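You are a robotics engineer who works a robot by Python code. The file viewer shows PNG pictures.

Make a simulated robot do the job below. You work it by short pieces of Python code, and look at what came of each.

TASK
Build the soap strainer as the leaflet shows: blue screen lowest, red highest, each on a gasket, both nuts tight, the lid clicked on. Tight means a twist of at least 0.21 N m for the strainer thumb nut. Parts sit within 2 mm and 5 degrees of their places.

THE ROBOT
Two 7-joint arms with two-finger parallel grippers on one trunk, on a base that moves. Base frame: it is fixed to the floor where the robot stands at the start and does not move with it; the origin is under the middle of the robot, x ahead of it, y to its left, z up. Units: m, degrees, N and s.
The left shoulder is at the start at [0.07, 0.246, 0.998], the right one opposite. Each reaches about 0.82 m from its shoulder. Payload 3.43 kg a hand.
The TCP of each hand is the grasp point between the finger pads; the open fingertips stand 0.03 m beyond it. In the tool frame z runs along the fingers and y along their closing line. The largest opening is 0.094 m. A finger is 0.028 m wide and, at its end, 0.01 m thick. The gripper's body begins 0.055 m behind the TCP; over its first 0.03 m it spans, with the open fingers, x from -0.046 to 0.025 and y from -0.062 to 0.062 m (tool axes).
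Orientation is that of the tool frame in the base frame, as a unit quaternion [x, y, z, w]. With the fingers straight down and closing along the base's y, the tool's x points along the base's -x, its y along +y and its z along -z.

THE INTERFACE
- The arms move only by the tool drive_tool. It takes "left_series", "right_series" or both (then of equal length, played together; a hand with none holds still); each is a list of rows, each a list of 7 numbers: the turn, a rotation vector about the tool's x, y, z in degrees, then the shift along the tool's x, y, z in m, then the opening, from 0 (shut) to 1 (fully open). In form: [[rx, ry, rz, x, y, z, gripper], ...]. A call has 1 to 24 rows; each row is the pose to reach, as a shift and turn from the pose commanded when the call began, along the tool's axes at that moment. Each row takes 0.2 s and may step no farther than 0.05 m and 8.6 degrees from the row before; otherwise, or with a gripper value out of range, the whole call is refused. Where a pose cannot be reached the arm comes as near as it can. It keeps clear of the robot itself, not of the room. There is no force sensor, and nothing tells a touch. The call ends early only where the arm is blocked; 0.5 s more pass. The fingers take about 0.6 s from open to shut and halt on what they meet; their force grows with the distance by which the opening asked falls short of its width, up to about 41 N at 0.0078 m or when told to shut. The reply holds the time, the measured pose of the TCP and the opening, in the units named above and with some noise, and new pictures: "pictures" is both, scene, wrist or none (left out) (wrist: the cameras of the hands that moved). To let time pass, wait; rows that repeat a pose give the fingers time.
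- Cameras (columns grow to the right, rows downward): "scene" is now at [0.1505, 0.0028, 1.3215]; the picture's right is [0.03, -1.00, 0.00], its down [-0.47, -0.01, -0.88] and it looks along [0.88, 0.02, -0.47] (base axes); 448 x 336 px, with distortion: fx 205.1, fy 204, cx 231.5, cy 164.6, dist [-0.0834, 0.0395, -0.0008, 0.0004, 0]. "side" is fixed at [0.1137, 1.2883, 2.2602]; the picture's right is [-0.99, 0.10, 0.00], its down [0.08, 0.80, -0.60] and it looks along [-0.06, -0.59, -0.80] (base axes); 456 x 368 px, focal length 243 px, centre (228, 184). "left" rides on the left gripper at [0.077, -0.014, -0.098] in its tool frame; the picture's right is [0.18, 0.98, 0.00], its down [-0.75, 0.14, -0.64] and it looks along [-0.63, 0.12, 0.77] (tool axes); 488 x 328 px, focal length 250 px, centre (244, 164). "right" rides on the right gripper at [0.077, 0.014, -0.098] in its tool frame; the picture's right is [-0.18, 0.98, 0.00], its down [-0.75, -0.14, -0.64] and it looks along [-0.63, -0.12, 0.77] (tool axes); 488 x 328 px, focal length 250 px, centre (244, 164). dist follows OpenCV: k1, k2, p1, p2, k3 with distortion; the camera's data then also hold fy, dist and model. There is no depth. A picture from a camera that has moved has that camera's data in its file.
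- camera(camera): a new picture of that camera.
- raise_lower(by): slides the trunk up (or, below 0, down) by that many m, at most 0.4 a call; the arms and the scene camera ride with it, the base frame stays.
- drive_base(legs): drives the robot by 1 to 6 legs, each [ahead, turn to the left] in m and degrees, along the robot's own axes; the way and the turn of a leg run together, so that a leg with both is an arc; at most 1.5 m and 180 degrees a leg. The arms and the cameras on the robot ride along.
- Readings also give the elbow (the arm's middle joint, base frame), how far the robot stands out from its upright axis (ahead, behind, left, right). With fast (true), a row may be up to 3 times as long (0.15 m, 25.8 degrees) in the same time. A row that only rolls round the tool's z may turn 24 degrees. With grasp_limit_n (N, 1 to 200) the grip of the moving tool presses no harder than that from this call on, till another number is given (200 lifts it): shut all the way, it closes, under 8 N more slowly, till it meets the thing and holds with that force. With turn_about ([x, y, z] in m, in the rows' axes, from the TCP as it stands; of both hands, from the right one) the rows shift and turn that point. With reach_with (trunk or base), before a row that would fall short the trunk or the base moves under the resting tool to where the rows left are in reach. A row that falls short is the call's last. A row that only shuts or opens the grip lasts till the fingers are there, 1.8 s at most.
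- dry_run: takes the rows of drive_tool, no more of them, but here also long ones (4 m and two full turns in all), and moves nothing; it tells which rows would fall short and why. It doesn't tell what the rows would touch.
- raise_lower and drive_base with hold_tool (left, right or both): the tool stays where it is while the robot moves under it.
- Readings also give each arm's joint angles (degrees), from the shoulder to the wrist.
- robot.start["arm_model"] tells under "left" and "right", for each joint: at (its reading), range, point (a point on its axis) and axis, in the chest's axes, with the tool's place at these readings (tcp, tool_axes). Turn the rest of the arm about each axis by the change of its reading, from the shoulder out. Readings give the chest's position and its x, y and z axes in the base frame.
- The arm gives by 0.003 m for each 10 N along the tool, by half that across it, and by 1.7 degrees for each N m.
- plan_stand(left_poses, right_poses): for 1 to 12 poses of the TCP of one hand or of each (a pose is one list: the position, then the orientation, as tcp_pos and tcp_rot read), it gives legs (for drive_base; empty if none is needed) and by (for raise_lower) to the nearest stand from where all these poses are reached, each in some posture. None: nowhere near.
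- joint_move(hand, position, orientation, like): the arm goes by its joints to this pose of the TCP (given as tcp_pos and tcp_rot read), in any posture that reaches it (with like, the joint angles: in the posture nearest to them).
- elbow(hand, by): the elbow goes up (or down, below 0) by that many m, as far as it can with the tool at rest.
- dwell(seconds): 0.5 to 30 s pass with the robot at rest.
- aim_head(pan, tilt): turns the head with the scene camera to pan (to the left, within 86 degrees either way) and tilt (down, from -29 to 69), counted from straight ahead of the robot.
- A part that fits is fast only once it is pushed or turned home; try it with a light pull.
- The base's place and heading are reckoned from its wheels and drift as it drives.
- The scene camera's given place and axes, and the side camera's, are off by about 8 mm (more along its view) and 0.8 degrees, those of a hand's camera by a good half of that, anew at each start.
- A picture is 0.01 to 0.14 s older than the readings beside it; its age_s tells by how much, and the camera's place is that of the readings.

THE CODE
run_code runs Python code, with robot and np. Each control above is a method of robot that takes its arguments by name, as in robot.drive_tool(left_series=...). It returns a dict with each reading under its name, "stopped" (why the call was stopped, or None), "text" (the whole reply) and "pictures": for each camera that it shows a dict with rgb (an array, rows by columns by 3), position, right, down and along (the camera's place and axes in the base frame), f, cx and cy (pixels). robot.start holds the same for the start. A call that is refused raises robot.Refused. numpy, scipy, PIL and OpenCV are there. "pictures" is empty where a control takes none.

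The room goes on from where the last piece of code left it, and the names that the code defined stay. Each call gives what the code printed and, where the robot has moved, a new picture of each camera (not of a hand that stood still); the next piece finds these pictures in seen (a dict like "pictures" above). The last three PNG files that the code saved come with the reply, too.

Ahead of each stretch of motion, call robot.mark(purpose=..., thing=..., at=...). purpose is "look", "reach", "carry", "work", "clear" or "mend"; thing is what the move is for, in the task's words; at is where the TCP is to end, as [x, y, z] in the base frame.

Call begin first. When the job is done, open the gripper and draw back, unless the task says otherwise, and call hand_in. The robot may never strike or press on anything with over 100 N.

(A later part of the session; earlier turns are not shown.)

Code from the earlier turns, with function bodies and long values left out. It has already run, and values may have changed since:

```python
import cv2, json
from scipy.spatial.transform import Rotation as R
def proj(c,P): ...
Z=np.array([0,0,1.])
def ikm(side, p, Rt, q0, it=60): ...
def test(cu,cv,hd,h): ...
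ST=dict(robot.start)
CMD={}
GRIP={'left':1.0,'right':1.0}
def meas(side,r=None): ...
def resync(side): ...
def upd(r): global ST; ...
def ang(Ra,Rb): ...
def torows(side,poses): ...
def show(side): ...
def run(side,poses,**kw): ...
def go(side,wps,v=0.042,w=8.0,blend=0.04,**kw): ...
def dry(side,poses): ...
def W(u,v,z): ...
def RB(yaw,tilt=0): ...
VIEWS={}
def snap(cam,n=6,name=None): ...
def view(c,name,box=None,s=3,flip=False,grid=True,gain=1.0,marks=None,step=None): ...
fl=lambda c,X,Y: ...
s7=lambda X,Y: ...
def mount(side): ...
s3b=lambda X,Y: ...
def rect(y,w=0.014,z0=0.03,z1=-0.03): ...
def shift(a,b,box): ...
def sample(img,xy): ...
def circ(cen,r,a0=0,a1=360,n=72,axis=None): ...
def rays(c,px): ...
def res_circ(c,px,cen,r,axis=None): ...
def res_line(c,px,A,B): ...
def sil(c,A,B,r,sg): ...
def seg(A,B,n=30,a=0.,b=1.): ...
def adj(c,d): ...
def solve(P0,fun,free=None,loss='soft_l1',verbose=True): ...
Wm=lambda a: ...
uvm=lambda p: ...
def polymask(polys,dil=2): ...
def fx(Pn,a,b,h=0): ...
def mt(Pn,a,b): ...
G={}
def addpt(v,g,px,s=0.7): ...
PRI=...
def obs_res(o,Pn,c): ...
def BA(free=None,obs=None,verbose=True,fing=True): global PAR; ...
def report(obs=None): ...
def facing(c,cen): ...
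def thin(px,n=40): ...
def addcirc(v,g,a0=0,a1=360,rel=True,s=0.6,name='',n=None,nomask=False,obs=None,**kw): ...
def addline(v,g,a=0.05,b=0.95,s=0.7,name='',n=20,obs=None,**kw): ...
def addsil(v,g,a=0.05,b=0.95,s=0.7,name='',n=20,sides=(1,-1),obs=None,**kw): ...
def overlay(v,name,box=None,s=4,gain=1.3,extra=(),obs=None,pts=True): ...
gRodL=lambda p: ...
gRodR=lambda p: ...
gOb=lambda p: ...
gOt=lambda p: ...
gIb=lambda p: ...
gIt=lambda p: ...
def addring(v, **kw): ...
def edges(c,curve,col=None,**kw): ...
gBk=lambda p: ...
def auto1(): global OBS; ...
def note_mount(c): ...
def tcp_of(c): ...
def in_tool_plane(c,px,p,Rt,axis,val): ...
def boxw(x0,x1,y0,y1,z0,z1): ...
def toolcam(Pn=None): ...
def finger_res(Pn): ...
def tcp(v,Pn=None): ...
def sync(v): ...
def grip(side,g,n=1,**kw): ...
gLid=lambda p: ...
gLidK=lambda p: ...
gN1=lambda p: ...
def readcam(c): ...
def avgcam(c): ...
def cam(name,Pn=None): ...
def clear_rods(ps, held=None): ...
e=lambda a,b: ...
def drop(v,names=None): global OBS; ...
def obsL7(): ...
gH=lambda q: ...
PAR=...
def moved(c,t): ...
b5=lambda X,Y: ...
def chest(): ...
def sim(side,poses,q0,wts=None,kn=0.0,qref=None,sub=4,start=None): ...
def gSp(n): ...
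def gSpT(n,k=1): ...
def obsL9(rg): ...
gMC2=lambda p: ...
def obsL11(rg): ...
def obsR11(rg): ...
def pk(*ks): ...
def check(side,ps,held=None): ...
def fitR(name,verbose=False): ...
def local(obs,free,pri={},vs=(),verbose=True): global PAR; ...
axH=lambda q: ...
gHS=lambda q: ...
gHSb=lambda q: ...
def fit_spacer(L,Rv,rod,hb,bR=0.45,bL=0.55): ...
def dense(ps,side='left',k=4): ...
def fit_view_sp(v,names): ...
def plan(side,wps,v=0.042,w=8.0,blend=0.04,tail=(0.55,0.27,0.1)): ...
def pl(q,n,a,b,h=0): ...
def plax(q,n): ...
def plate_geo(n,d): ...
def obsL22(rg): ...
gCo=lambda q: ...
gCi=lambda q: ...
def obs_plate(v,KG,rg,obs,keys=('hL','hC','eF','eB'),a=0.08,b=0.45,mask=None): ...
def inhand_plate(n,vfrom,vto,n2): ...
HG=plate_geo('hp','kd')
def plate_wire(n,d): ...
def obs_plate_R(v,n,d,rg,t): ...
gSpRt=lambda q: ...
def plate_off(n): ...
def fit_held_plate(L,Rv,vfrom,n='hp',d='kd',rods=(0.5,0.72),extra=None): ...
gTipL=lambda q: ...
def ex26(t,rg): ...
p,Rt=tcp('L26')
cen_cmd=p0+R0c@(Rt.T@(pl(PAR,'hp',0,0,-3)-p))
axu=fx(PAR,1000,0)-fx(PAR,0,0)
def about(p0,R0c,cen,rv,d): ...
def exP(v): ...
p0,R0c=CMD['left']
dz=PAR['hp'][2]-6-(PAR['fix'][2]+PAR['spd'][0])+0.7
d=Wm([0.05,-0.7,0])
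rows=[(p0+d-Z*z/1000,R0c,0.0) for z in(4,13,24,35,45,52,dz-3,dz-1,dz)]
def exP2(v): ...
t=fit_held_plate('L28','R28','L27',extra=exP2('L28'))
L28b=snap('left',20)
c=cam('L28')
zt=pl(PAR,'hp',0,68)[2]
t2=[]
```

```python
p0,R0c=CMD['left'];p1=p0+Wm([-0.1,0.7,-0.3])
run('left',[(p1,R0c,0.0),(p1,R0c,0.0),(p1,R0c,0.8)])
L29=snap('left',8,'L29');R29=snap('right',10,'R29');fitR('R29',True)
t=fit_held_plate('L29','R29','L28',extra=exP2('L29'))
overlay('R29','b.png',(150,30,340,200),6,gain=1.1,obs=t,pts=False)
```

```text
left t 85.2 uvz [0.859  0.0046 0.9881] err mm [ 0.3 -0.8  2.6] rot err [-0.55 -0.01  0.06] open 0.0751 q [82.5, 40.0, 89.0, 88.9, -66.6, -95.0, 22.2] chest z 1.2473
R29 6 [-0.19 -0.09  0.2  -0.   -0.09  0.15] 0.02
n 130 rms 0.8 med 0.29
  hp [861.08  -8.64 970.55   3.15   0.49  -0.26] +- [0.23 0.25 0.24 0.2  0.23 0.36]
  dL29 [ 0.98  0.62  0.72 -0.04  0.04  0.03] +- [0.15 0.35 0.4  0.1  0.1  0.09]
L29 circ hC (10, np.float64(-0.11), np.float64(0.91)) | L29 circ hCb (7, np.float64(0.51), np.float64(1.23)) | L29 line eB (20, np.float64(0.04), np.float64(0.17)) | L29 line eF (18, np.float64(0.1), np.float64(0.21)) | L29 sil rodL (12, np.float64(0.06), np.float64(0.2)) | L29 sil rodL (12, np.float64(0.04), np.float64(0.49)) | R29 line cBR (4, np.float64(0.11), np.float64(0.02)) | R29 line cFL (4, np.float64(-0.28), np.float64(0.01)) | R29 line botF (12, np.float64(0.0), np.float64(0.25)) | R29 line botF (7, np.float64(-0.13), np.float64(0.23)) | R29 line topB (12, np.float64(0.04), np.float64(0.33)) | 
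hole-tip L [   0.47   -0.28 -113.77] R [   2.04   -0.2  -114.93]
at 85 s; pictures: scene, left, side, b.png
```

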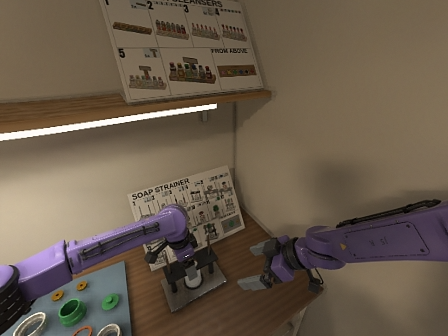

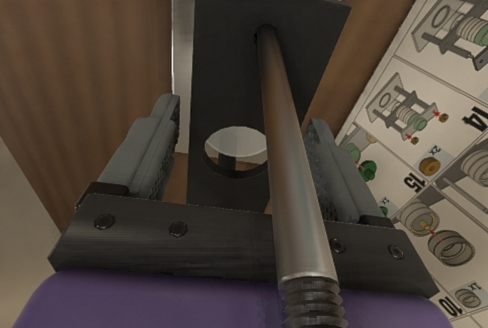

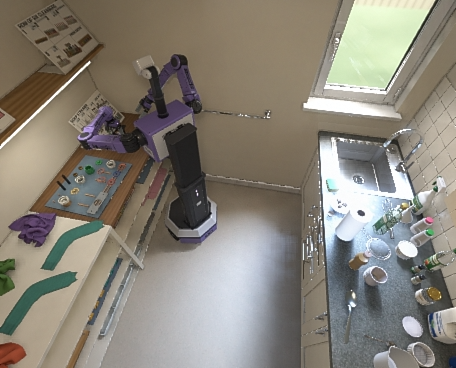

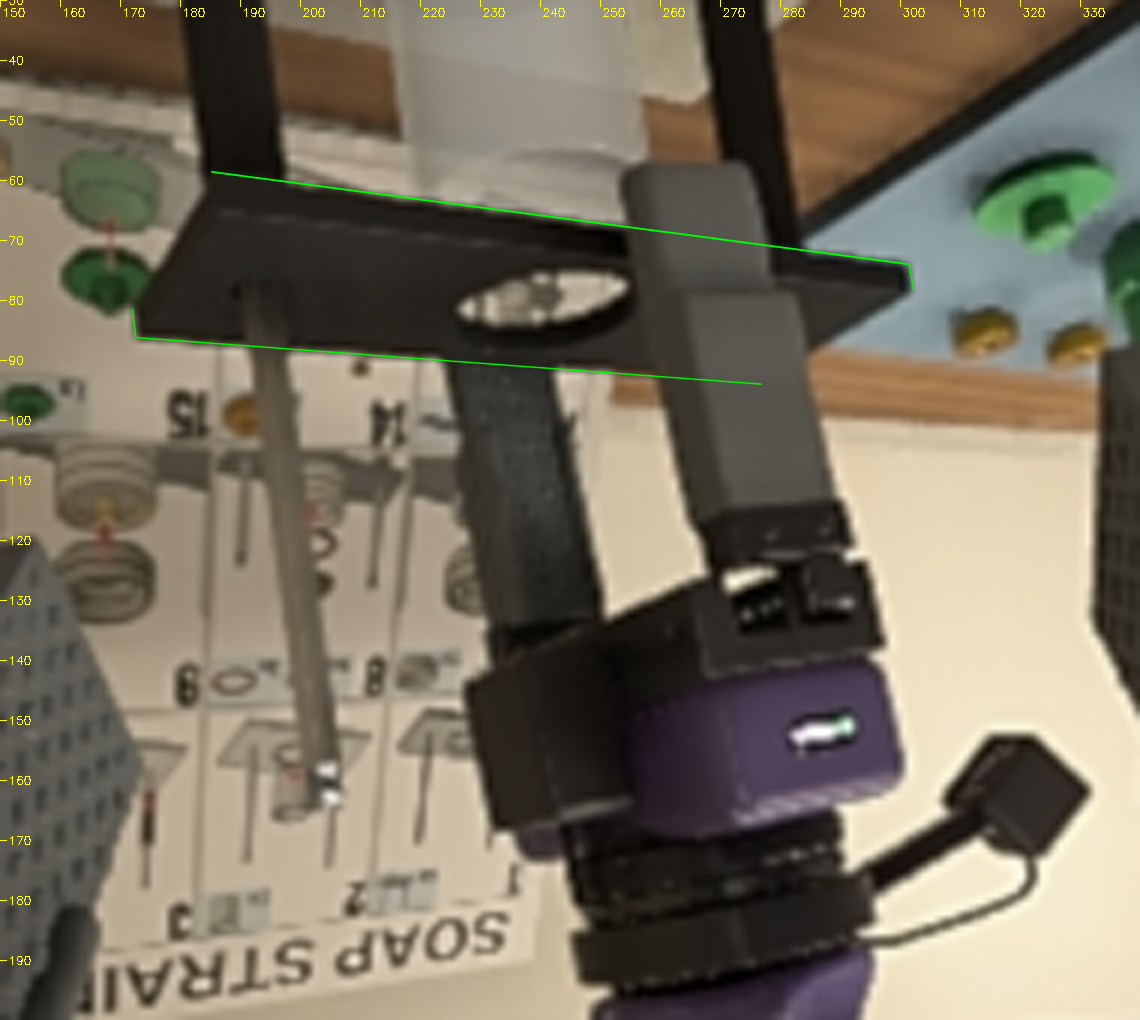

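```python
PAR['cup']=np.array([927,634.5,922.5,30.5,27.])
PAR['seat']=np.array([10.5,19.]);PRI['seat']=(PAR['seat'].copy(),np.array([4,4.]))
gCs=lambda q:(Wm(q['cup'][:3])-Z*q['seat'][0]/1000,q['cup'][4]/1000);gCb=lambda q:(Wm(q['cup'][:3])-Z*q['seat'][0]/1000,q['seat'][1]/1000)
addpt_=lambda v,g,px,s,t:t.append((v,'circ',g,np.array(px,float),s,'m'))
t=[]
addpt_('L22',gCo,[(429.6,55),(405,28.3),(378,101.8),(353.7,77)],0.7,t);addpt_('L22',gCi,[(424,54),(403,34.3),(379,97.4),(357.6,76)],0.7,t)
addpt_('L12',gCo,[(217.5,2),(242,42),(269,58),(330,70),(400,61.5),(470,23)],0.7,t);addpt_('L12',gCi,[(230,2),(260,44),(330,61.8),(400,52),(460,12)],0.7,t)
addpt_('L17',gCo,[(370.7,76),(440,105.5),(485,102.5),(440,19.5),(400,42)],0.7,t);addpt_('L17',gCi,[(381.7,76),(450,100),(440,26.5)],0.7,t)
addpt_('L12',gCs,[(330,31),(280,18),(400,12)],0.7,t);addpt_('L12',gCb,[(335,8.5)],0.7,t);addpt_('L17',gCs,[(440,74.3),(400,67.5)],0.7,t);addpt_('L17',gCb,[(412,45),(445,61)],0.7,t)
addpt_('L22',gCb,[(363.3,68),(377,82.7),(405.6,55),(391,42.3)],0.7,t)
local(t,['cup','seat'],vs=[],verbose=False)
for rg in(2.5,1.8):
    t=[]
    addcirc('L22',gCo,70,290,rng=rg,mask=None,obs=t,name='o',col=(-.6,-.6,-.6));addcirc('L22',gCi,-60,60,rng=rg,mask=None,obs=t,name='i',col=(.6,.6,.6));addcirc('L22',gCi,120,240,rng=rg,mask=None,obs=t,name='i',col=(.6,.6,.6))
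    addcirc('L22',gCb,120,240,rng=rg,mask=None,obs=t,name='b',col=(.6,.6,.6));addcirc('L22',gCs,130,230,rng=rg,mask=None,obs=t,name='s',col=(-.6,-.6,-.6))
    for v in('L12','L17','L18'):
        addcirc(v,gCo,rng=rg+1,mask=None,obs=t,name='o',col=(-.6,-.6,-.6),s=1.2);addcirc(v,gCi,rng=rg+1,mask=None,obs=t,name='i',col=(.6,.6,.6),s=1.2);addcirc(v,gCs,120,240,rng=rg+1,mask=None,obs=t,name='s',col=(-.6,-.6,-.6),s=1.2,thr=1.5);addcirc(v,gCb,120,240,rng=rg+1,mask=None,obs=t,name='b',col=(.6,.6,.6),s=1.2)
    local(t,['cup','seat'],vs=['L12','L17','L18'],verbose=rg<2)
report(t)
overlay('L22','a.png',(330,10,440,110),8,obs=t,gain=1,pts=False);overlay('L17','b.png',(350,0,488,120),6,obs=t,gain=1.2,pts=False)
c=cam('L23');b=Wm(PAR['cup'][:3])
overlay('L23','c.png',(390,20,488,200),5,obs=[],gain=1.3,extra=[circ(b,.0305),circ(b-Z*.010,.0305),circ(b-Z*.02,.0305),circ(np.r_[b[:2],.8704],.029)])
```

```text
n 289 rms 0.7 med 0.56
  dL17 [ 0.38 -0.64 -0.78  0.01  0.03  0.01] +- [0.55 0.64 0.72 0.09 0.1  0.09]
  dL18 [ 0.64 -1.09 -1.03  0.02  0.04  0.01] +- [0.62 0.69 0.88 0.09 0.1  0.09]
  cup [929.41 631.93 921.65  29.72  25.96] +- [0.45 0.17 0.69 0.13 0.12]
  seat [11.55 16.72] +- [0.13 0.16]
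  dL12 [ 1.37 -1.5  -0.69  0.05  0.02  0.  ] +- [0.34 0.58 0.52 0.11 0.09 0.09]
L22 circ o (27, np.float64(0.05), np.float64(0.2)) | L22 circ i (13, np.float64(-0.31), np.float64(0.14)) | L22 circ i (15, np.float64(0.31), np.float64(0.13)) | L22 circ b (15, np.float64(-0.25), np.float64(0.35)) | L22 circ s (12, np.float64(-0.1), np.float64(0.07)) | L12 circ o (21, np.float64(-0.88), np.float64(0.24)) | L12 circ i (22, np.float64(0.91), np.float64(0.25)) | L12 circ s (13, np.float64(-0.18), np.float64(0.12)) | L12 circ b (8, np.float64(-0.01), np.float64(0.22)) | L17 circ o (24, np.float64(0.05), np.float64(1.14)) | L17 circ i (24, np.float64(-0.12), np.float64(0.83)) | L17 circ s (8, np.float64(-0.13), np.float64(0.15)) | L17 circ b (8, np.float64(0.56), np.float64(0.27)) | L18 circ o (23, np.float64(0.04), np.float64(1.13)) | L18 circ i (22, np.float64(-0.15), np.float64(0.77)) | L18 circ s (8, np.float64(-0.09), np.float64(0.1)) | L18 circ b (8, np.float64(0.54), np.float64(0.19)) |
at 85 s; pictures: a.png, b.png, c.png
```

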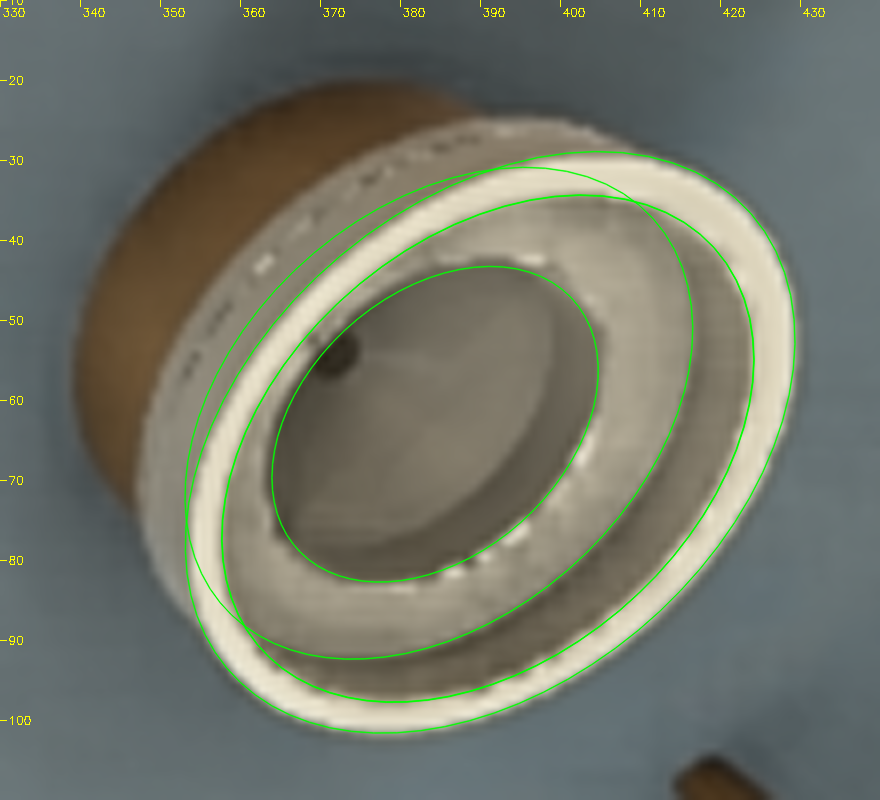

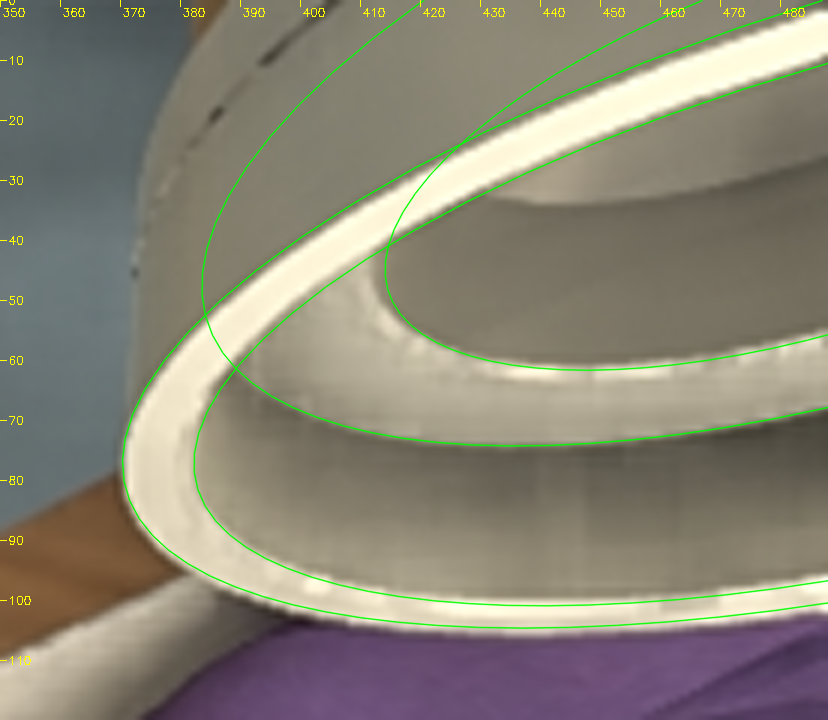

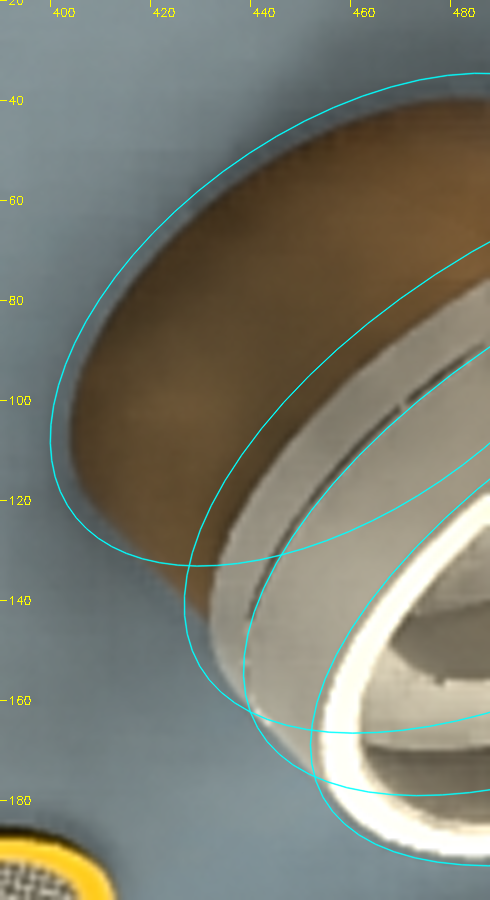

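```python
p0,R0c=CMD['left'];Rg=RB(-63)
pg=Wm(PAR['cup'][:3])+Z*0.016
ps=plan('left',[(p0+Z*0.07,R0c,0.8,0.03),(p0+Z*0.14,RB(-87),0.8),(W(.885,.30,1.11),RB(-75),0.82),(pg+Z*0.075,Rg,0.82),(pg+Z*0.02,Rg,0.82,0.035),(pg,Rg,0.82,0.016)],blend=[0,0.03,0.1,0.045,0],v=0.049)
print(clear_rods(dense(ps)[8:]));check('left',ps)
```

```text
(np.float64(25.8), 0, 'L', 0)
elbow low [ 777.  344. 1222.] elbow end [ 612.  592. 1229.] q end [ 99. 102.  63.  69. -60. -85. -40.] rods (np.float64(11.5), 0, 'L', 3)
22 rows; every row is in reach
at 85 s; pictures: scene, side
```

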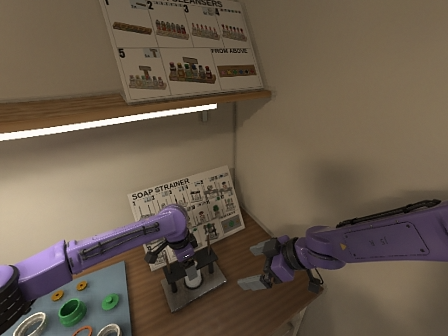

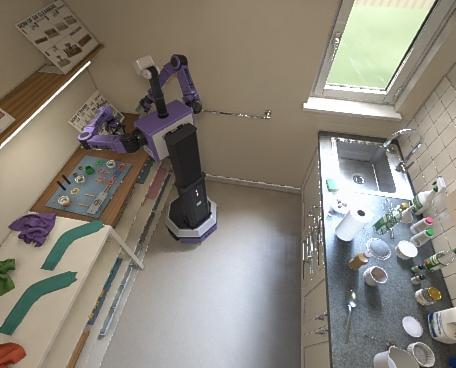

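```python
robot.mark(purpose='reach',thing='outlet cup',at=pg.tolist())
run('left',ps)
L30=snap('left',8,'L30');R30=snap('right',10,'R30');fitR('R30',True)
def obs_cup(v,gO,gI,gS,gB,rg,t,s=0.6):
    addcirc(v,gI,-60,60,rng=rg,mask=None,obs=t,name='i',col=(.6,.6,.6),s=s);addcirc(v,gO,130,230,rng=rg,mask=None,obs=t,name='o',s=s)
    addcirc(v,gO,-50,50,rng=rg,mask=None,obs=t,name='o',col=(-.6,-.6,-.6),s=s);addcirc(v,gI,130,230,rng=rg,mask=None,obs=t,name='i',col=(.6,.6,.6),s=s)
    if gB: addcirc(v,gB,110,250,rng=rg,mask=None,obs=t,name='b',col=(.6,.6,.6),s=s)
    if gS: addcirc(v,gS,120,240,rng=rg,mask=None,obs=t,name='s',col=(-.6,-.6,-.6),thr=1.5,s=s)
for rg in(6,3,2):
    t=[];obs_cup('L30',gCo,gCi,gCs,gCb,rg,t);local(t,[],vs=['L30'],verbose=rg<2.5)
report(t);p,Rt=tcp('L30');print('\nin hand',Rt.T@(Wm(PAR['cup'][:3])-p)*1000)
overlay('L30','a.png',(130,40,360,230),5,obs=t,gain=1.1,pts=False)
view(R30,'b.png',(150,30,340,200),6,gain=1.2)
```

```text
left t 90.0 uvz [0.9278 0.6312 0.9391] err mm [-1.7 -0.7  1.5] rot err [-0.15 -0.18 -0.04] open 0.076 q [103.2, 103.1, 59.8, 69.6, -61.5, -86.2, -39.4] chest z 1.2515
R30 8 [-0.15 -0.13  0.15  0.   -0.08  0.11] 0.03
n 89 rms 0.94 med 0.59
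  dL30 [ 0.11 -1.13  0.37  0.06  0.01  0.  ] +- [0.24 0.33 0.35 0.12 0.08 0.09]
L30 circ i (15, np.float64(-0.8), np.float64(0.4)) | L30 circ o (12, np.float64(-0.13), np.float64(0.08)) | L30 circ o (12, np.float64(0.58), np.float64(0.1)) | L30 circ i (12, np.float64(0.1), np.float64(0.72)) | L30 circ b (17, np.float64(-0.34), np.float64(0.34)) | L30 circ s (15, np.float64(0.07), np.float64(0.1)) | 
in hand [-1.3673  1.3579 17.4013]
at 90 s; pictures: scene, left, side, a.png, b.png
```

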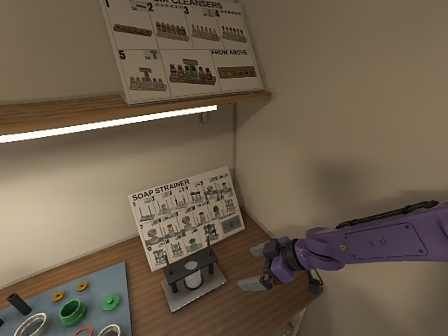

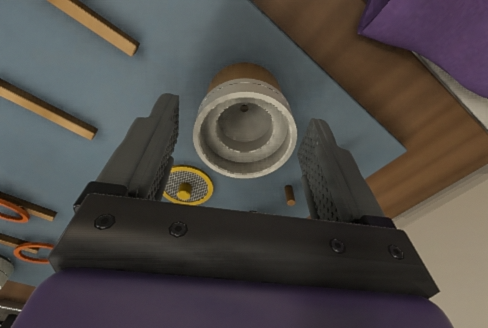

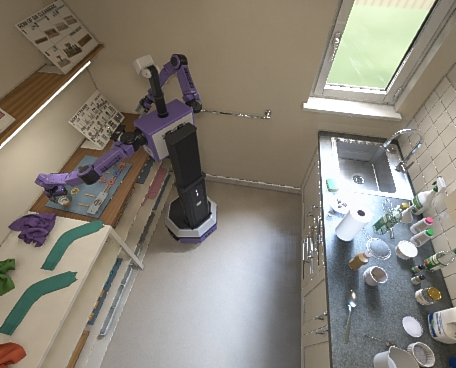

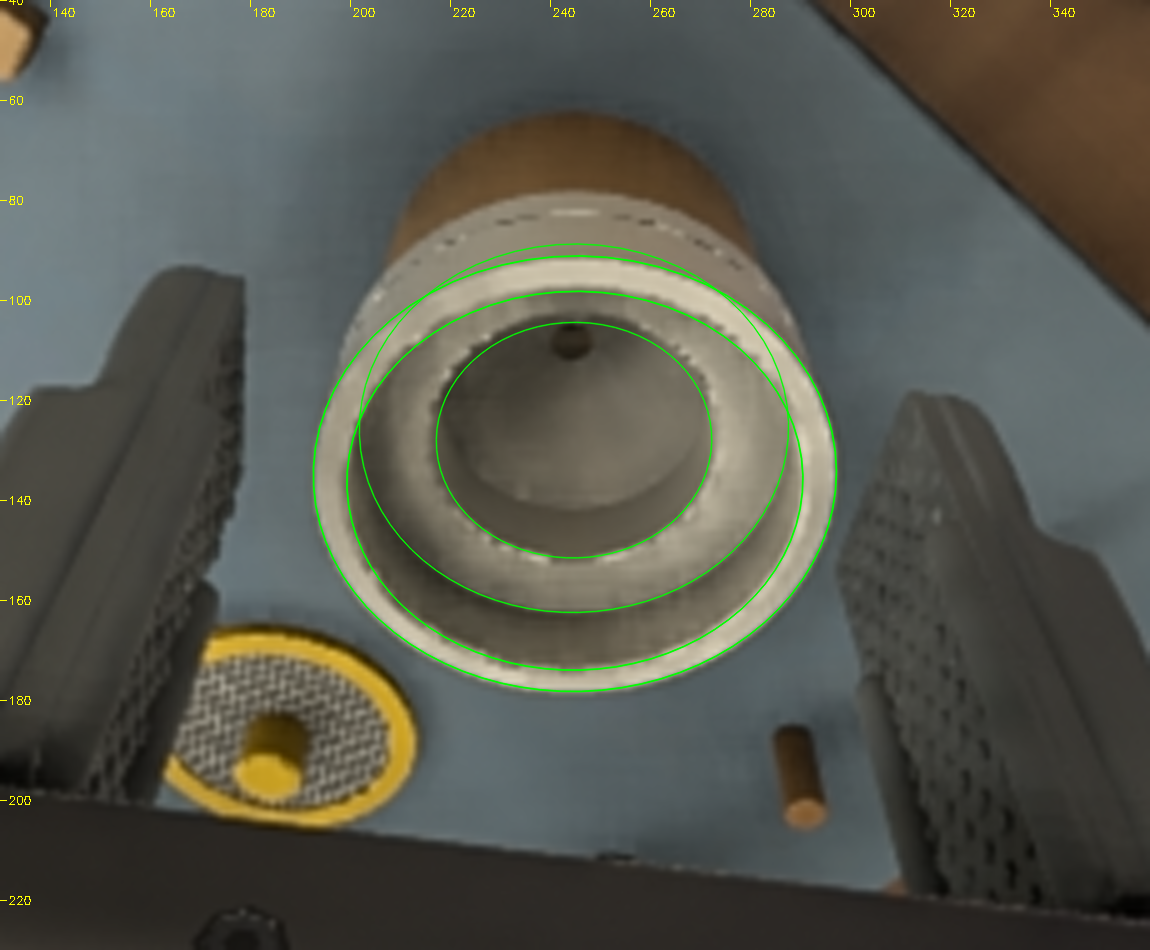

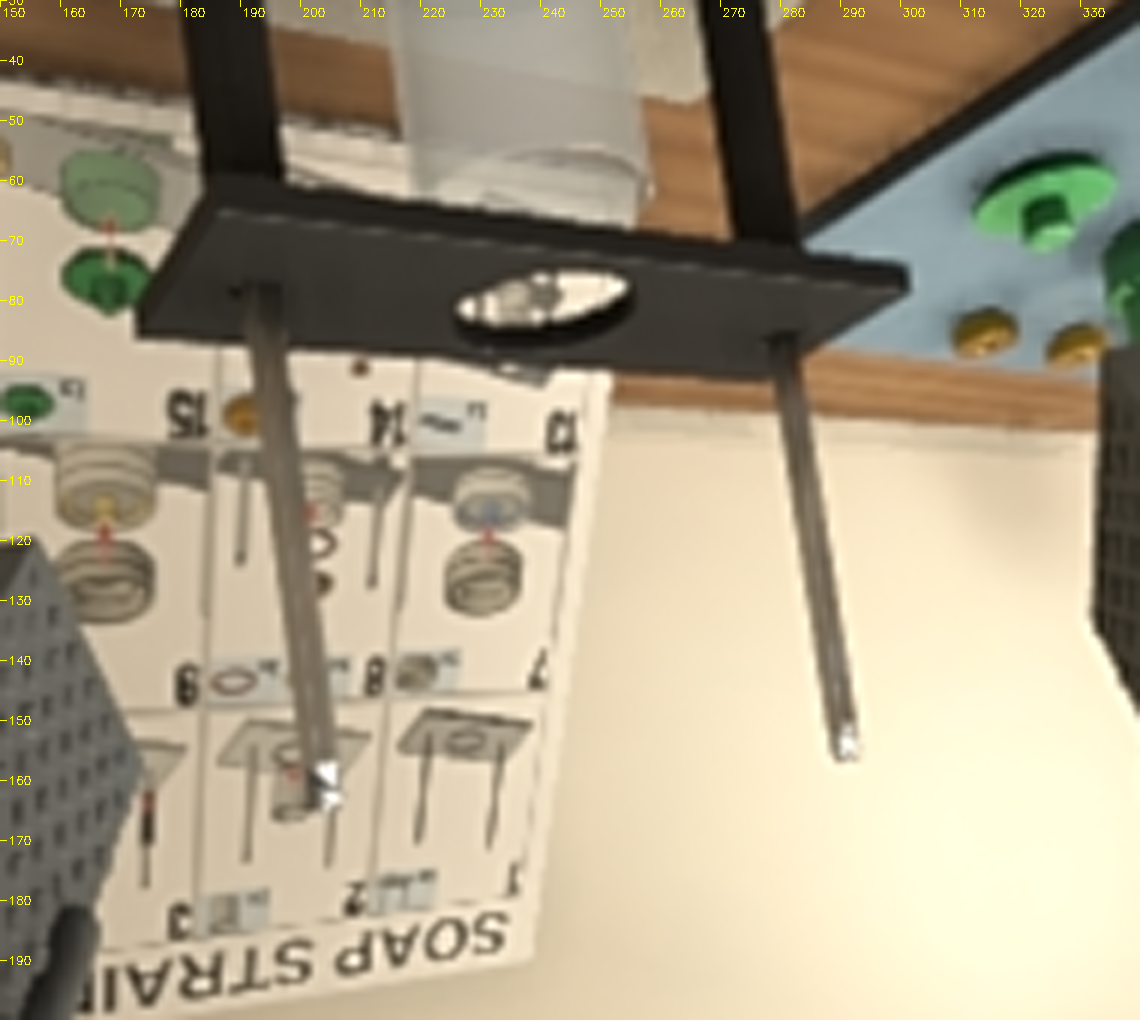

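```python
p0,R0c=CMD['left'];p1=p0+R0c@np.array([-0.8,0.9,0.8])/1000
run('left',[(p1,R0c,0.72),(p1,R0c,0.0)],grasp_limit_n=25)
L31=snap('left',6,'L31')
if ST['left_opening']>0.056:
    cen=fx(PAR,0,0,0);hov=np.r_[cen[:2],1.046]
    ps=plan('left',[(p1+Z*0.045,Rg,None,0.022),(p1+Z*0.10,Rg),(W(0.94,0.16,1.085),Rg),(W(0.925,0.04,1.085),Rg),(hov+Z*0.028,Rg,None,0.035),(hov,Rg,None,0.018)],blend=[0,0.05,0.05,0.03,0.02],v=0.048)
    print(clear_rods(dense(ps),30));check('left',ps,30)
    print(min(np.linalg.norm((p-G['rLt'](PAR))[:2]) for p,_,_ in dense(ps)))
```

```text
left t 91.3 uvz [0.9295 0.6297 0.9385] err mm [-1.1 -1.9  1.7] rot err [-0.24 -0.1  -0.04] open 0.058 q [103.2, 102.8, 59.5, 69.4, -61.4, -86.0, -39.4] chest z 1.2515
(np.float64(18.4), 62, 'L', 6)
elbow low [ 609.  593. 1229.] elbow end [ 776.  314. 1278.] q end [ 97.  34.  77.  84. -53. -99.  48.] rods (np.float64(22.3), 15, 'L', 6)
22 rows; every row is in reach
0.05644599432893195
at 91 s; pictures: scene, left, side
```

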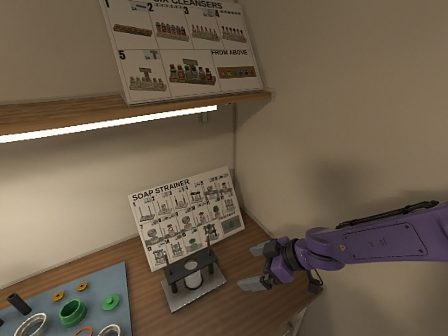

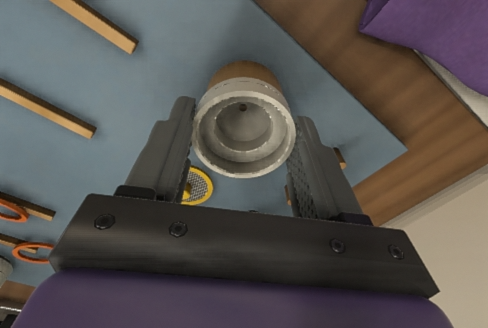

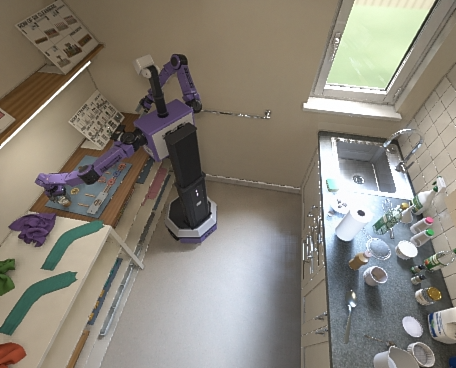

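```python
robot.mark(purpose='carry',thing='outlet cup',at=np.r_[cen[:2],1.005].tolist())
run('left',ps)
L32=snap('left',10,'L32');R32=snap('right',12,'R32');fitR('R32',True)
p,Rt=tcp('L32');b=p+Rt@np.array([-0.5,0,16.6])/1000;print(uvm(b))
ex=[circ(b,.0295),circ(b-Z*.0175,.0295),circ(fx(PAR,0,0,97.3),.021)]+plate_wire('hp','kd')[:1]
overlay('L32','a.png',(100,0,420,230),4,gain=1.5,extra=ex)
overlay('R32','b.png',(190,60,310,160),10,gain=1.2,extra=ex[:3])
```

```text
left t 96.1 uvz [ 0.8595 -0.0114  1.0509] err mm [-0.4 -3.1  4.9] rot err [-0.24 -0.1  -0.04] open 0.058 q [95.7, 34.4, 80.9, 84.3, -53.2, -101.9, 49.7] chest z 1.2472
R32 9 [ 0.01 -0.07 -0.28 -0.02 -0.11  0.1 ] 0.04
[ 859.4952  -10.1859 1035.0005]
at 96 s; pictures: scene, left, side, a.png, b.png
```

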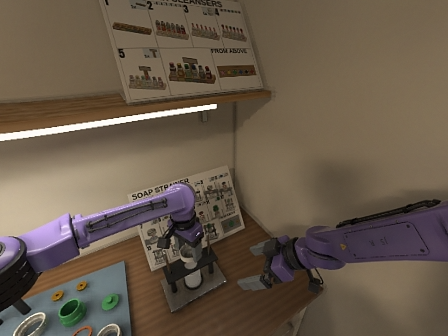

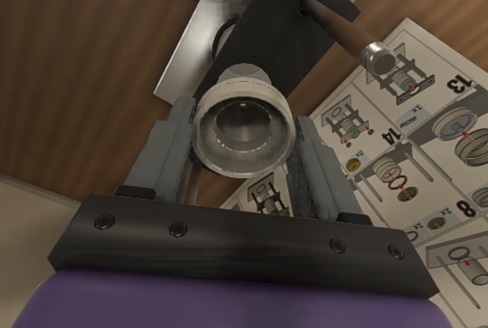

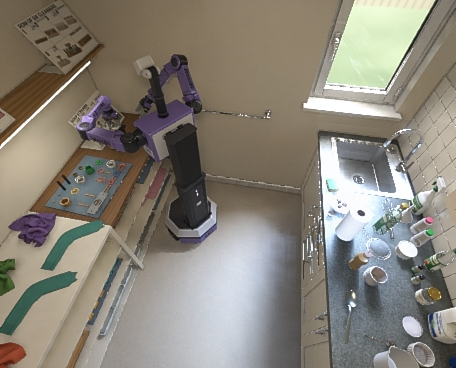

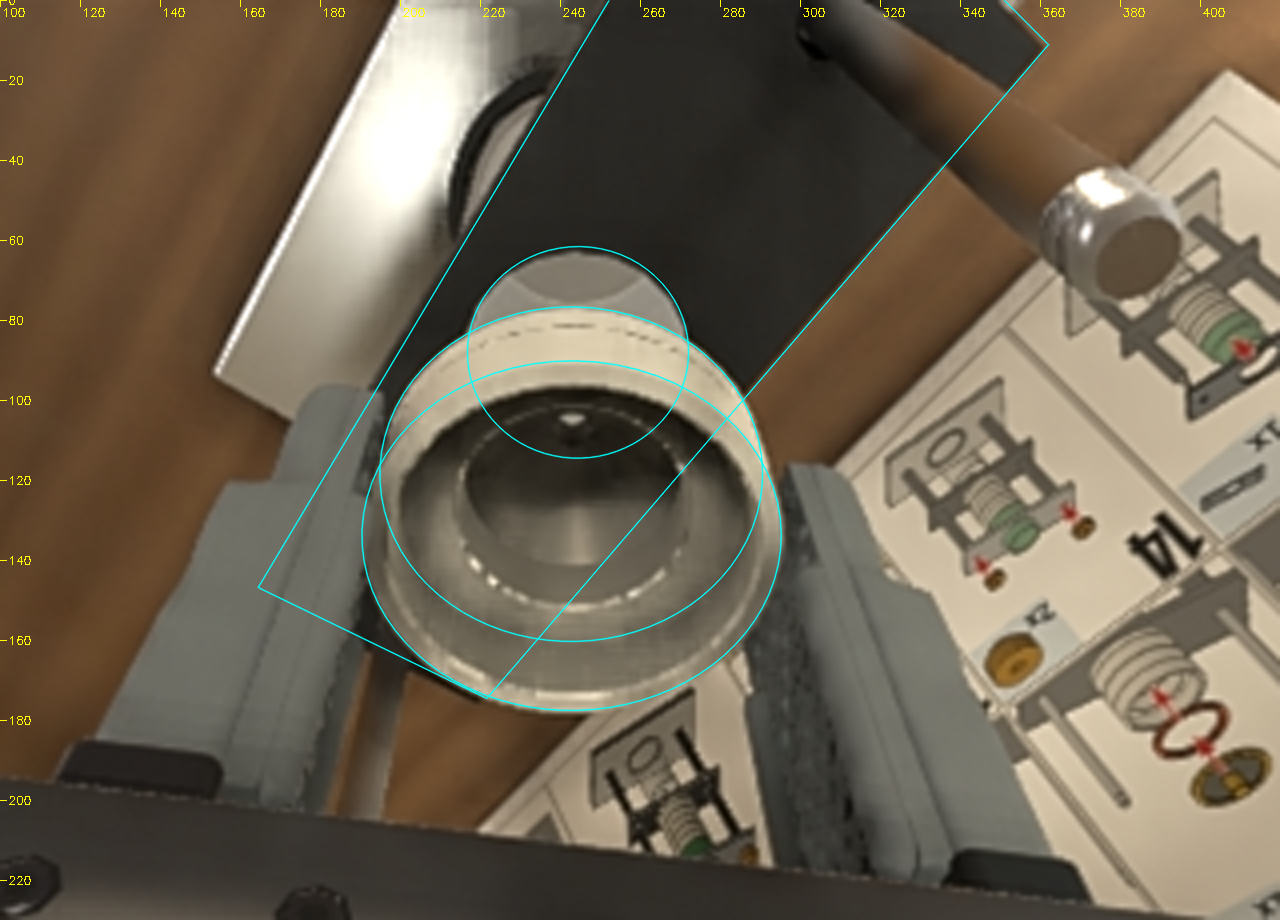

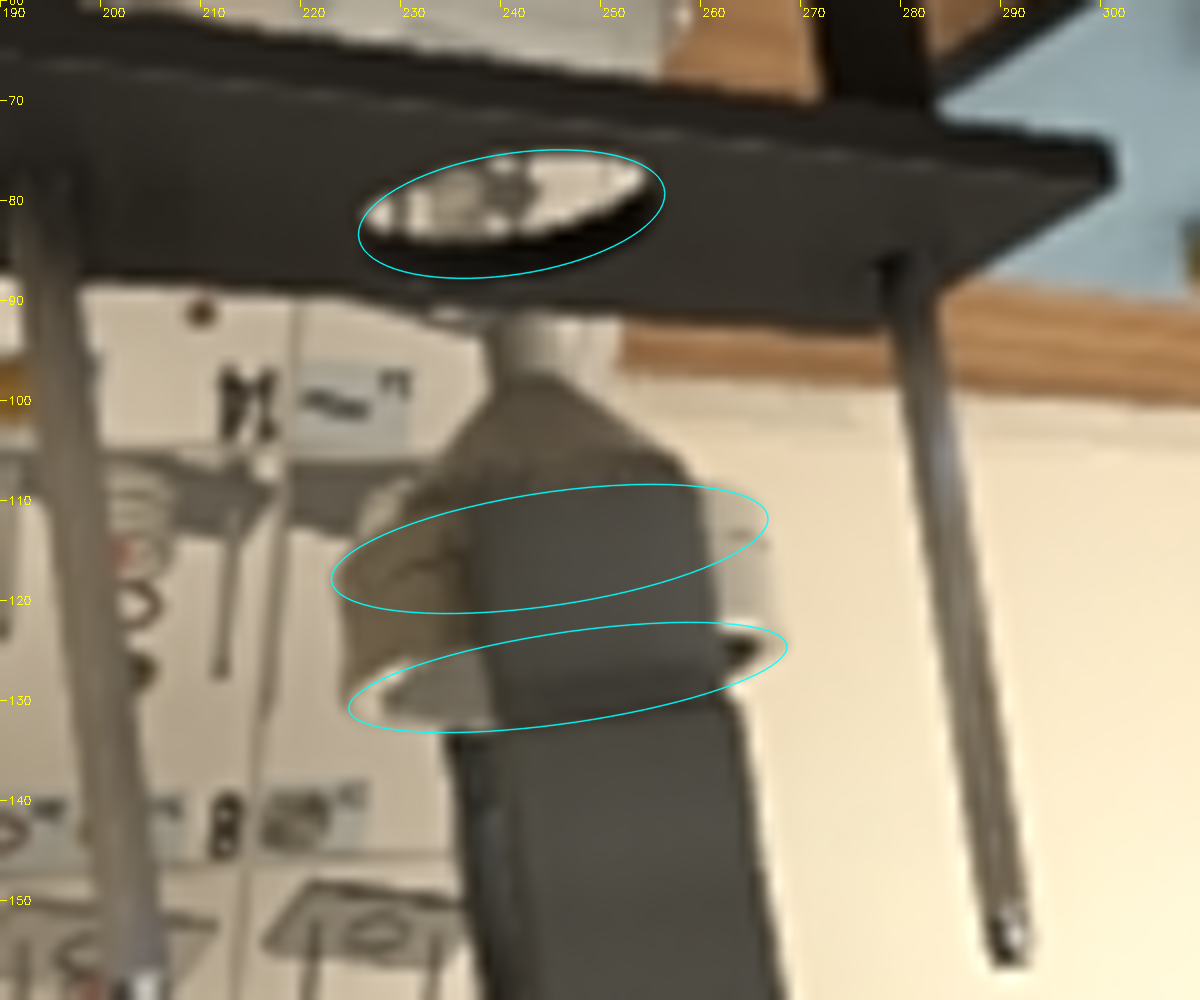

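```python
def hull(px): return cv2.convexHull(np.asarray(px,np.float32))[:,0]
def grip_polys(op):
    tc=toolcam();o=op/2;P_=[]
    for s_ in(1,-1):
        P_.append(hull(proj(tc,np.array([[x,s_*y,z] for x in(-.014,.014) for y in(o-.001,o+.0105) for z in(.03,.01)]))))
        P_.append(hull(proj(tc,np.array([[x,s_*y,z] for x in(-.0145,.0145) for y in(o-.002,o+.017) for z in(.013,-.055)]))))
    P_.append(np.array([(0,185),(88,193),(404,229),(488,238),(488,328),(0,328)]));return P_
def cylpoly(c,a,b,r): return hull(proj(c,np.r_[circ(a,r,n=24),circ(b,r,n=24)]))
def vmask(v,cyls=(),dil=2):
    c=cam(v);return polymask(grip_polys(VIEWS[v]['st']['left_opening'])+[cylpoly(c,*x) for x in cyls],dil)
LP=plate_geo('lp','kd');PAR['lp']=np.array([*PAR['fix'][:2],970.5,PAR['fix'][3]])
gTipLt=lambda q:(G['rLt'](q),q['tipr'][0]/1000);gTipRt=lambda q:(G['rRt'](q),q['tipr'][0]/1000);PAR['tipr']=np.array([2.6])
def obs_fix(v,t,rg,cyls=(),plate=True,rod0=0.52):
    c=cam(v);m=vmask(v,cyls);rodm=[(fx(PAR,0,s_*68,97),fx(PAR,0,s_*68,206),.004) for s_ in(1,-1)];m2=vmask(v,list(cyls)+rodm)
    if np.linalg.norm(G['rLt'](PAR)-c['position'])>0.045: addcirc(v,gTipLt,rng=rg,mask=m,obs=t,name='tipL',n=16,s=1.2)
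    addsil(v,gRodL,rod0,0.92,rng=rg,mask=m,obs=t,name='rodL',n=16,thr=2.5,s=1.);addsil(v,gRodR,rod0,0.92,rng=rg,mask=m,obs=t,name='rodR',n=16,thr=2.5,s=1.)
    if plate:
        for k in('eF','eB','eR'): addline(v,LP[k],0.02,0.98,rng=rg,mask=m2,obs=t,name=k,n=36,thr=3)
    e=lambda a,b:(lambda p:(G[a](p),G[b](p)))
    m3=polymask(grip_polys(VIEWS[v]['st']['left_opening'])+[cylpoly(c,*x) for x in list(cyls)+rodm]+[hull(proj(c,np.vstack(plate_wire('lp','kd'))))])
    addline(v,e('pFR','pBR'),0.03,0.97,rng=rg,mask=m3,obs=t,name='right',n=20,s=1.)
gHo=lambda q:(Wm(q['h']),q['hd'][0]/1000,axH(q));gHi=lambda q:(Wm(q['h']),q['hd'][1]/1000,axH(q));gHlow=lambda q:(Wm(q['h'])-axH(q)*q['hd'][2]/1000,q['hd'][0]/1000,axH(q))
gHcyl=lambda q:(gHlow(q)[0],Wm(q['h']),q['hd'][0]/1000)
PAR['h']=uvm(b);PAR['ht']=np.zeros(2);PAR['hd']=np.array([29.5,26.4,17.5]);h0=PAR['h'].copy()
for rg in(3,1.8):
    t=[];cy=[(gHlow(PAR)[0],Wm(PAR['h']),.0295)]
    obs_fix('L32',t,rg,cy)
    addcirc('L32',LP['hC'],-55,55,rng=rg,mask=None,obs=t,name='hC')
    addcirc('L32',gHlow,-60,60,rng=rg,mask=None,obs=t,name='low',col=(-.6,-.6,-.6));addcirc('L32',gHi,-65,65,rng=rg,mask=None,obs=t,name='i',col=(.6,.6,.6));addcirc('L32',gHo,140,220,rng=rg,mask=None,obs=t,name='o')
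    addsil('R32',gHcyl,0.15,0.85,rng=rg,obs=t,name='cyl',n=8,thr=2)
    obs_plate_R('R32','lp','kd',min(rg,2),t);addcirc('R32',LP['hC'],-70,70,rng=1.5,obs=t,name='hC')
    local(t,['h','ht','hd','lp','tipr'],{'h':(h0,[3,3,1.]),'ht':([0,0],[6,6]),'hd':([29.5,26.4,17.5],[.15,.3,1.]),'lp':([*PAR['fix'][:2],970.5,PAR['fix'][3]],[1,1,1,.6])},vs=['L32'],verbose=rg<2)
report(t);print('\ncup - centre',PAR['h']-PAR['fix'][:3],'plate',PAR['lp'][:2]-PAR['fix'][:2])
overlay('L32','a.png',(100,0,420,230),4,gain=1.5,obs=t)
```

```text
n 226 rms 0.5 med 0.27
  h [ 859.95   -9.94 1034.41] +- [0.25 0.22 0.48]
  ht [-1.01  3.12] +- [5.32 5.89]
  lp [860.03  -8.84 970.97   2.38] +- [0.25 0.18 0.19 0.19]
  tipr [2.89] +- [0.09]
  hd [29.49 26.44 17.6 ] +- [0.11 0.16 0.59]
  dL32 [ 0.16 -0.63  0.71  0.    0.03  0.01] +- [0.27 0.23 0.36 0.07 0.08 0.08]
L32 circ tipL (15, np.float64(0.0), np.float64(0.19)) | L32 sil rodL (16, np.float64(0.22), np.float64(0.12)) | L32 sil rodL (14, np.float64(-0.15), np.float64(0.5)) | L32 sil rodR (7, np.float64(0.04), np.float64(0.5)) | L32 line eF (16, np.float64(0.08), np.float64(0.41)) | L32 line eB (11, np.float64(0.01), np.float64(0.09)) | L32 line right (3, np.float64(-0.09), np.float64(0.02)) | L32 circ hC (13, np.float64(0.04), np.float64(0.22)) | L32 circ low (15, np.float64(-0.06), np.float64(0.23)) | L32 circ i (16, np.float64(0.04), np.float64(0.4)) | L32 circ o (9, np.float64(-0.16), np.float64(0.45)) | R32 sil cyl (8, np.float64(-0.14), np.float64(0.41)) | R32 sil cyl (8, np.float64(0.49), np.float64(0.25)) | R32 line cBR (4, np.float64(0.18), np.float64(0.08)) | R32 line cFL (4, np.float64(-0.3), np.float64(0.01)) | R32 line botF (12, np.float64(-0.19), np.float64(0.36)) | R32 line botF (8, np.float64(-0.15), np.float64(0.22)) | R32 line topB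 (12, np.float64(0.02), np.float64(0.35)) | R32 circ hC (17, np.float64(0.11), np.float64(0.23)) | 
cup - centre [  0.101   -1.5972 161.2175] plate [ 0.1813 -0.4981]
at 96 s; pictures: a.png
```

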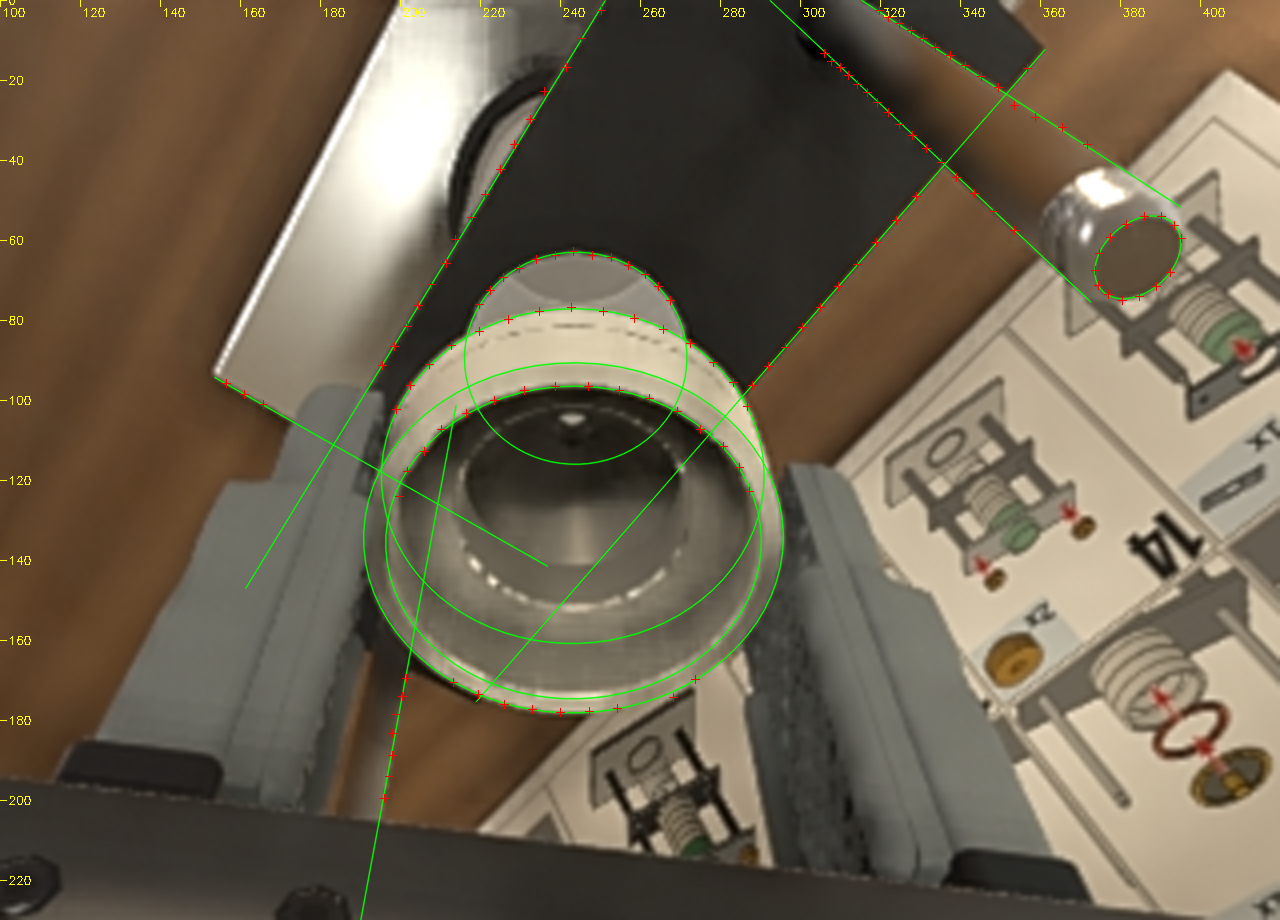

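```python
def lower(d,dz,zs=None,Rm=None,g=None,frac=None,**kw):
    p0,R0c=CMD['left'];Rm=R0c if Rm is None else Rm;g=GRIP['left'] if g is None else g
    return run('left',[(p0+Wm([d[0],d[1],-z]),Rm,g) for z in zs+[dz]],**kw)
lower([0.3,1.3],44.8,[6,16,26,33,38,41.5,43.8])
L33=snap('left',8,'L33');R33=snap('right',10,'R33');fitR('R33',True)
def fit_ring_held(L,Rv,vfrom,pri_hd,low=True,below=(),verbose=True):
    p1,R1_=tcp(vfrom);p2,R2_=tcp(L);PAR['h']=uvm(p2+R2_@R1_.T@(Wm(PAR['h'])-p1));h0=PAR['h'].copy();ht0=PAR['ht'].copy()
    for rg in(3.5,1.8):
        t=[];cy=[(gHlow(PAR)[0],Wm(PAR['h']),PAR['hd'][0]/1000)]+list(below)
        obs_fix(L,t,rg,cy)
        if low: addcirc(L,gHlow,-60,60,rng=rg,mask=None,obs=t,name='low',col=(-.6,-.6,-.6))
        addcirc(L,gHi,-65,65,rng=rg,mask=None,obs=t,name='i',col=(.6,.6,.6));addcirc(L,gHo,140,220,rng=rg,mask=None,obs=t,name='o')
        addsil(Rv,gHcyl,0.15,0.85,rng=min(rg,2.5),obs=t,name='cyl',n=8,thr=2)
        local(t,['h','ht'],{'h':(h0,[3,3,1.]),'ht':(ht0,[6,6])},vs=[L],verbose=verbose and rg<2)
    if verbose: report(t)
    print('\nheld - centre',(PAR['h']-PAR['fix'][:3]).round(2),'z',PAR['h'][2].round(2));return t
t=fit_ring_held('L33','R33','L32',None)
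overlay('L33','a.png',(100,0,420,230),3,gain=1.5,obs=t,pts=False);overlay('R33','b.png',(190,50,310,130),9,gain=1.2,obs=t,extra=[circ(*gHo(PAR)[:2])])
```

```text
left t 98.0 uvz [ 0.8594 -0.0089  1.0058] err mm [-0.7 -1.9  4.6] rot err [-0.24 -0.1  -0.04] open 0.058 q [92.2, 34.1, 78.6, 83.8, -58.2, -95.9, 47.1] chest z 1.2472
R33 8 [ 0.04 -0.17 -0.1  -0.02 -0.11  0.12] 0.05
n 129 rms 0.61 med 0.32
  h [860.02  -7.85 990.  ] +- [0.19 0.15 0.36]
  ht [1.6  2.72] +- [5.26 4.62]
  dL33 [ 0.61 -0.08  0.6   0.09 -0.1   0.04] +- [0.3  0.16 0.22 0.09 0.11 0.08]
L33 circ tipL (3, np.float64(-0.39), np.float64(0.08)) | L33 sil rodL (15, np.float64(0.36), np.float64(0.49)) | L33 sil rodL (16, np.float64(-0.44), np.float64(0.44)) | L33 sil rodR (2, np.float64(0.8), np.float64(0.33)) | L33 line eF (9, np.float64(0.25), np.float64(0.54)) | L33 line eB (16, np.float64(-0.29), np.float64(0.15)) | L33 line right (1, np.float64(-0.49), np.float64(0.0)) | L33 circ low (15, np.float64(0.03), np.float64(0.11)) | L33 circ i (16, np.float64(0.16), np.float64(0.41)) | L33 circ o (10, np.float64(0.05), np.float64(0.1)) | R33 sil cyl (7, np.float64(0.22), np.float64(0.67)) | R33 sil cyl (8, np.float64(-0.4), np.float64(0.07)) | 
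held - centre [  0.17   0.5  116.81] z 990.0
at 98 s; pictures: scene, left, side, a.png, b.png
```

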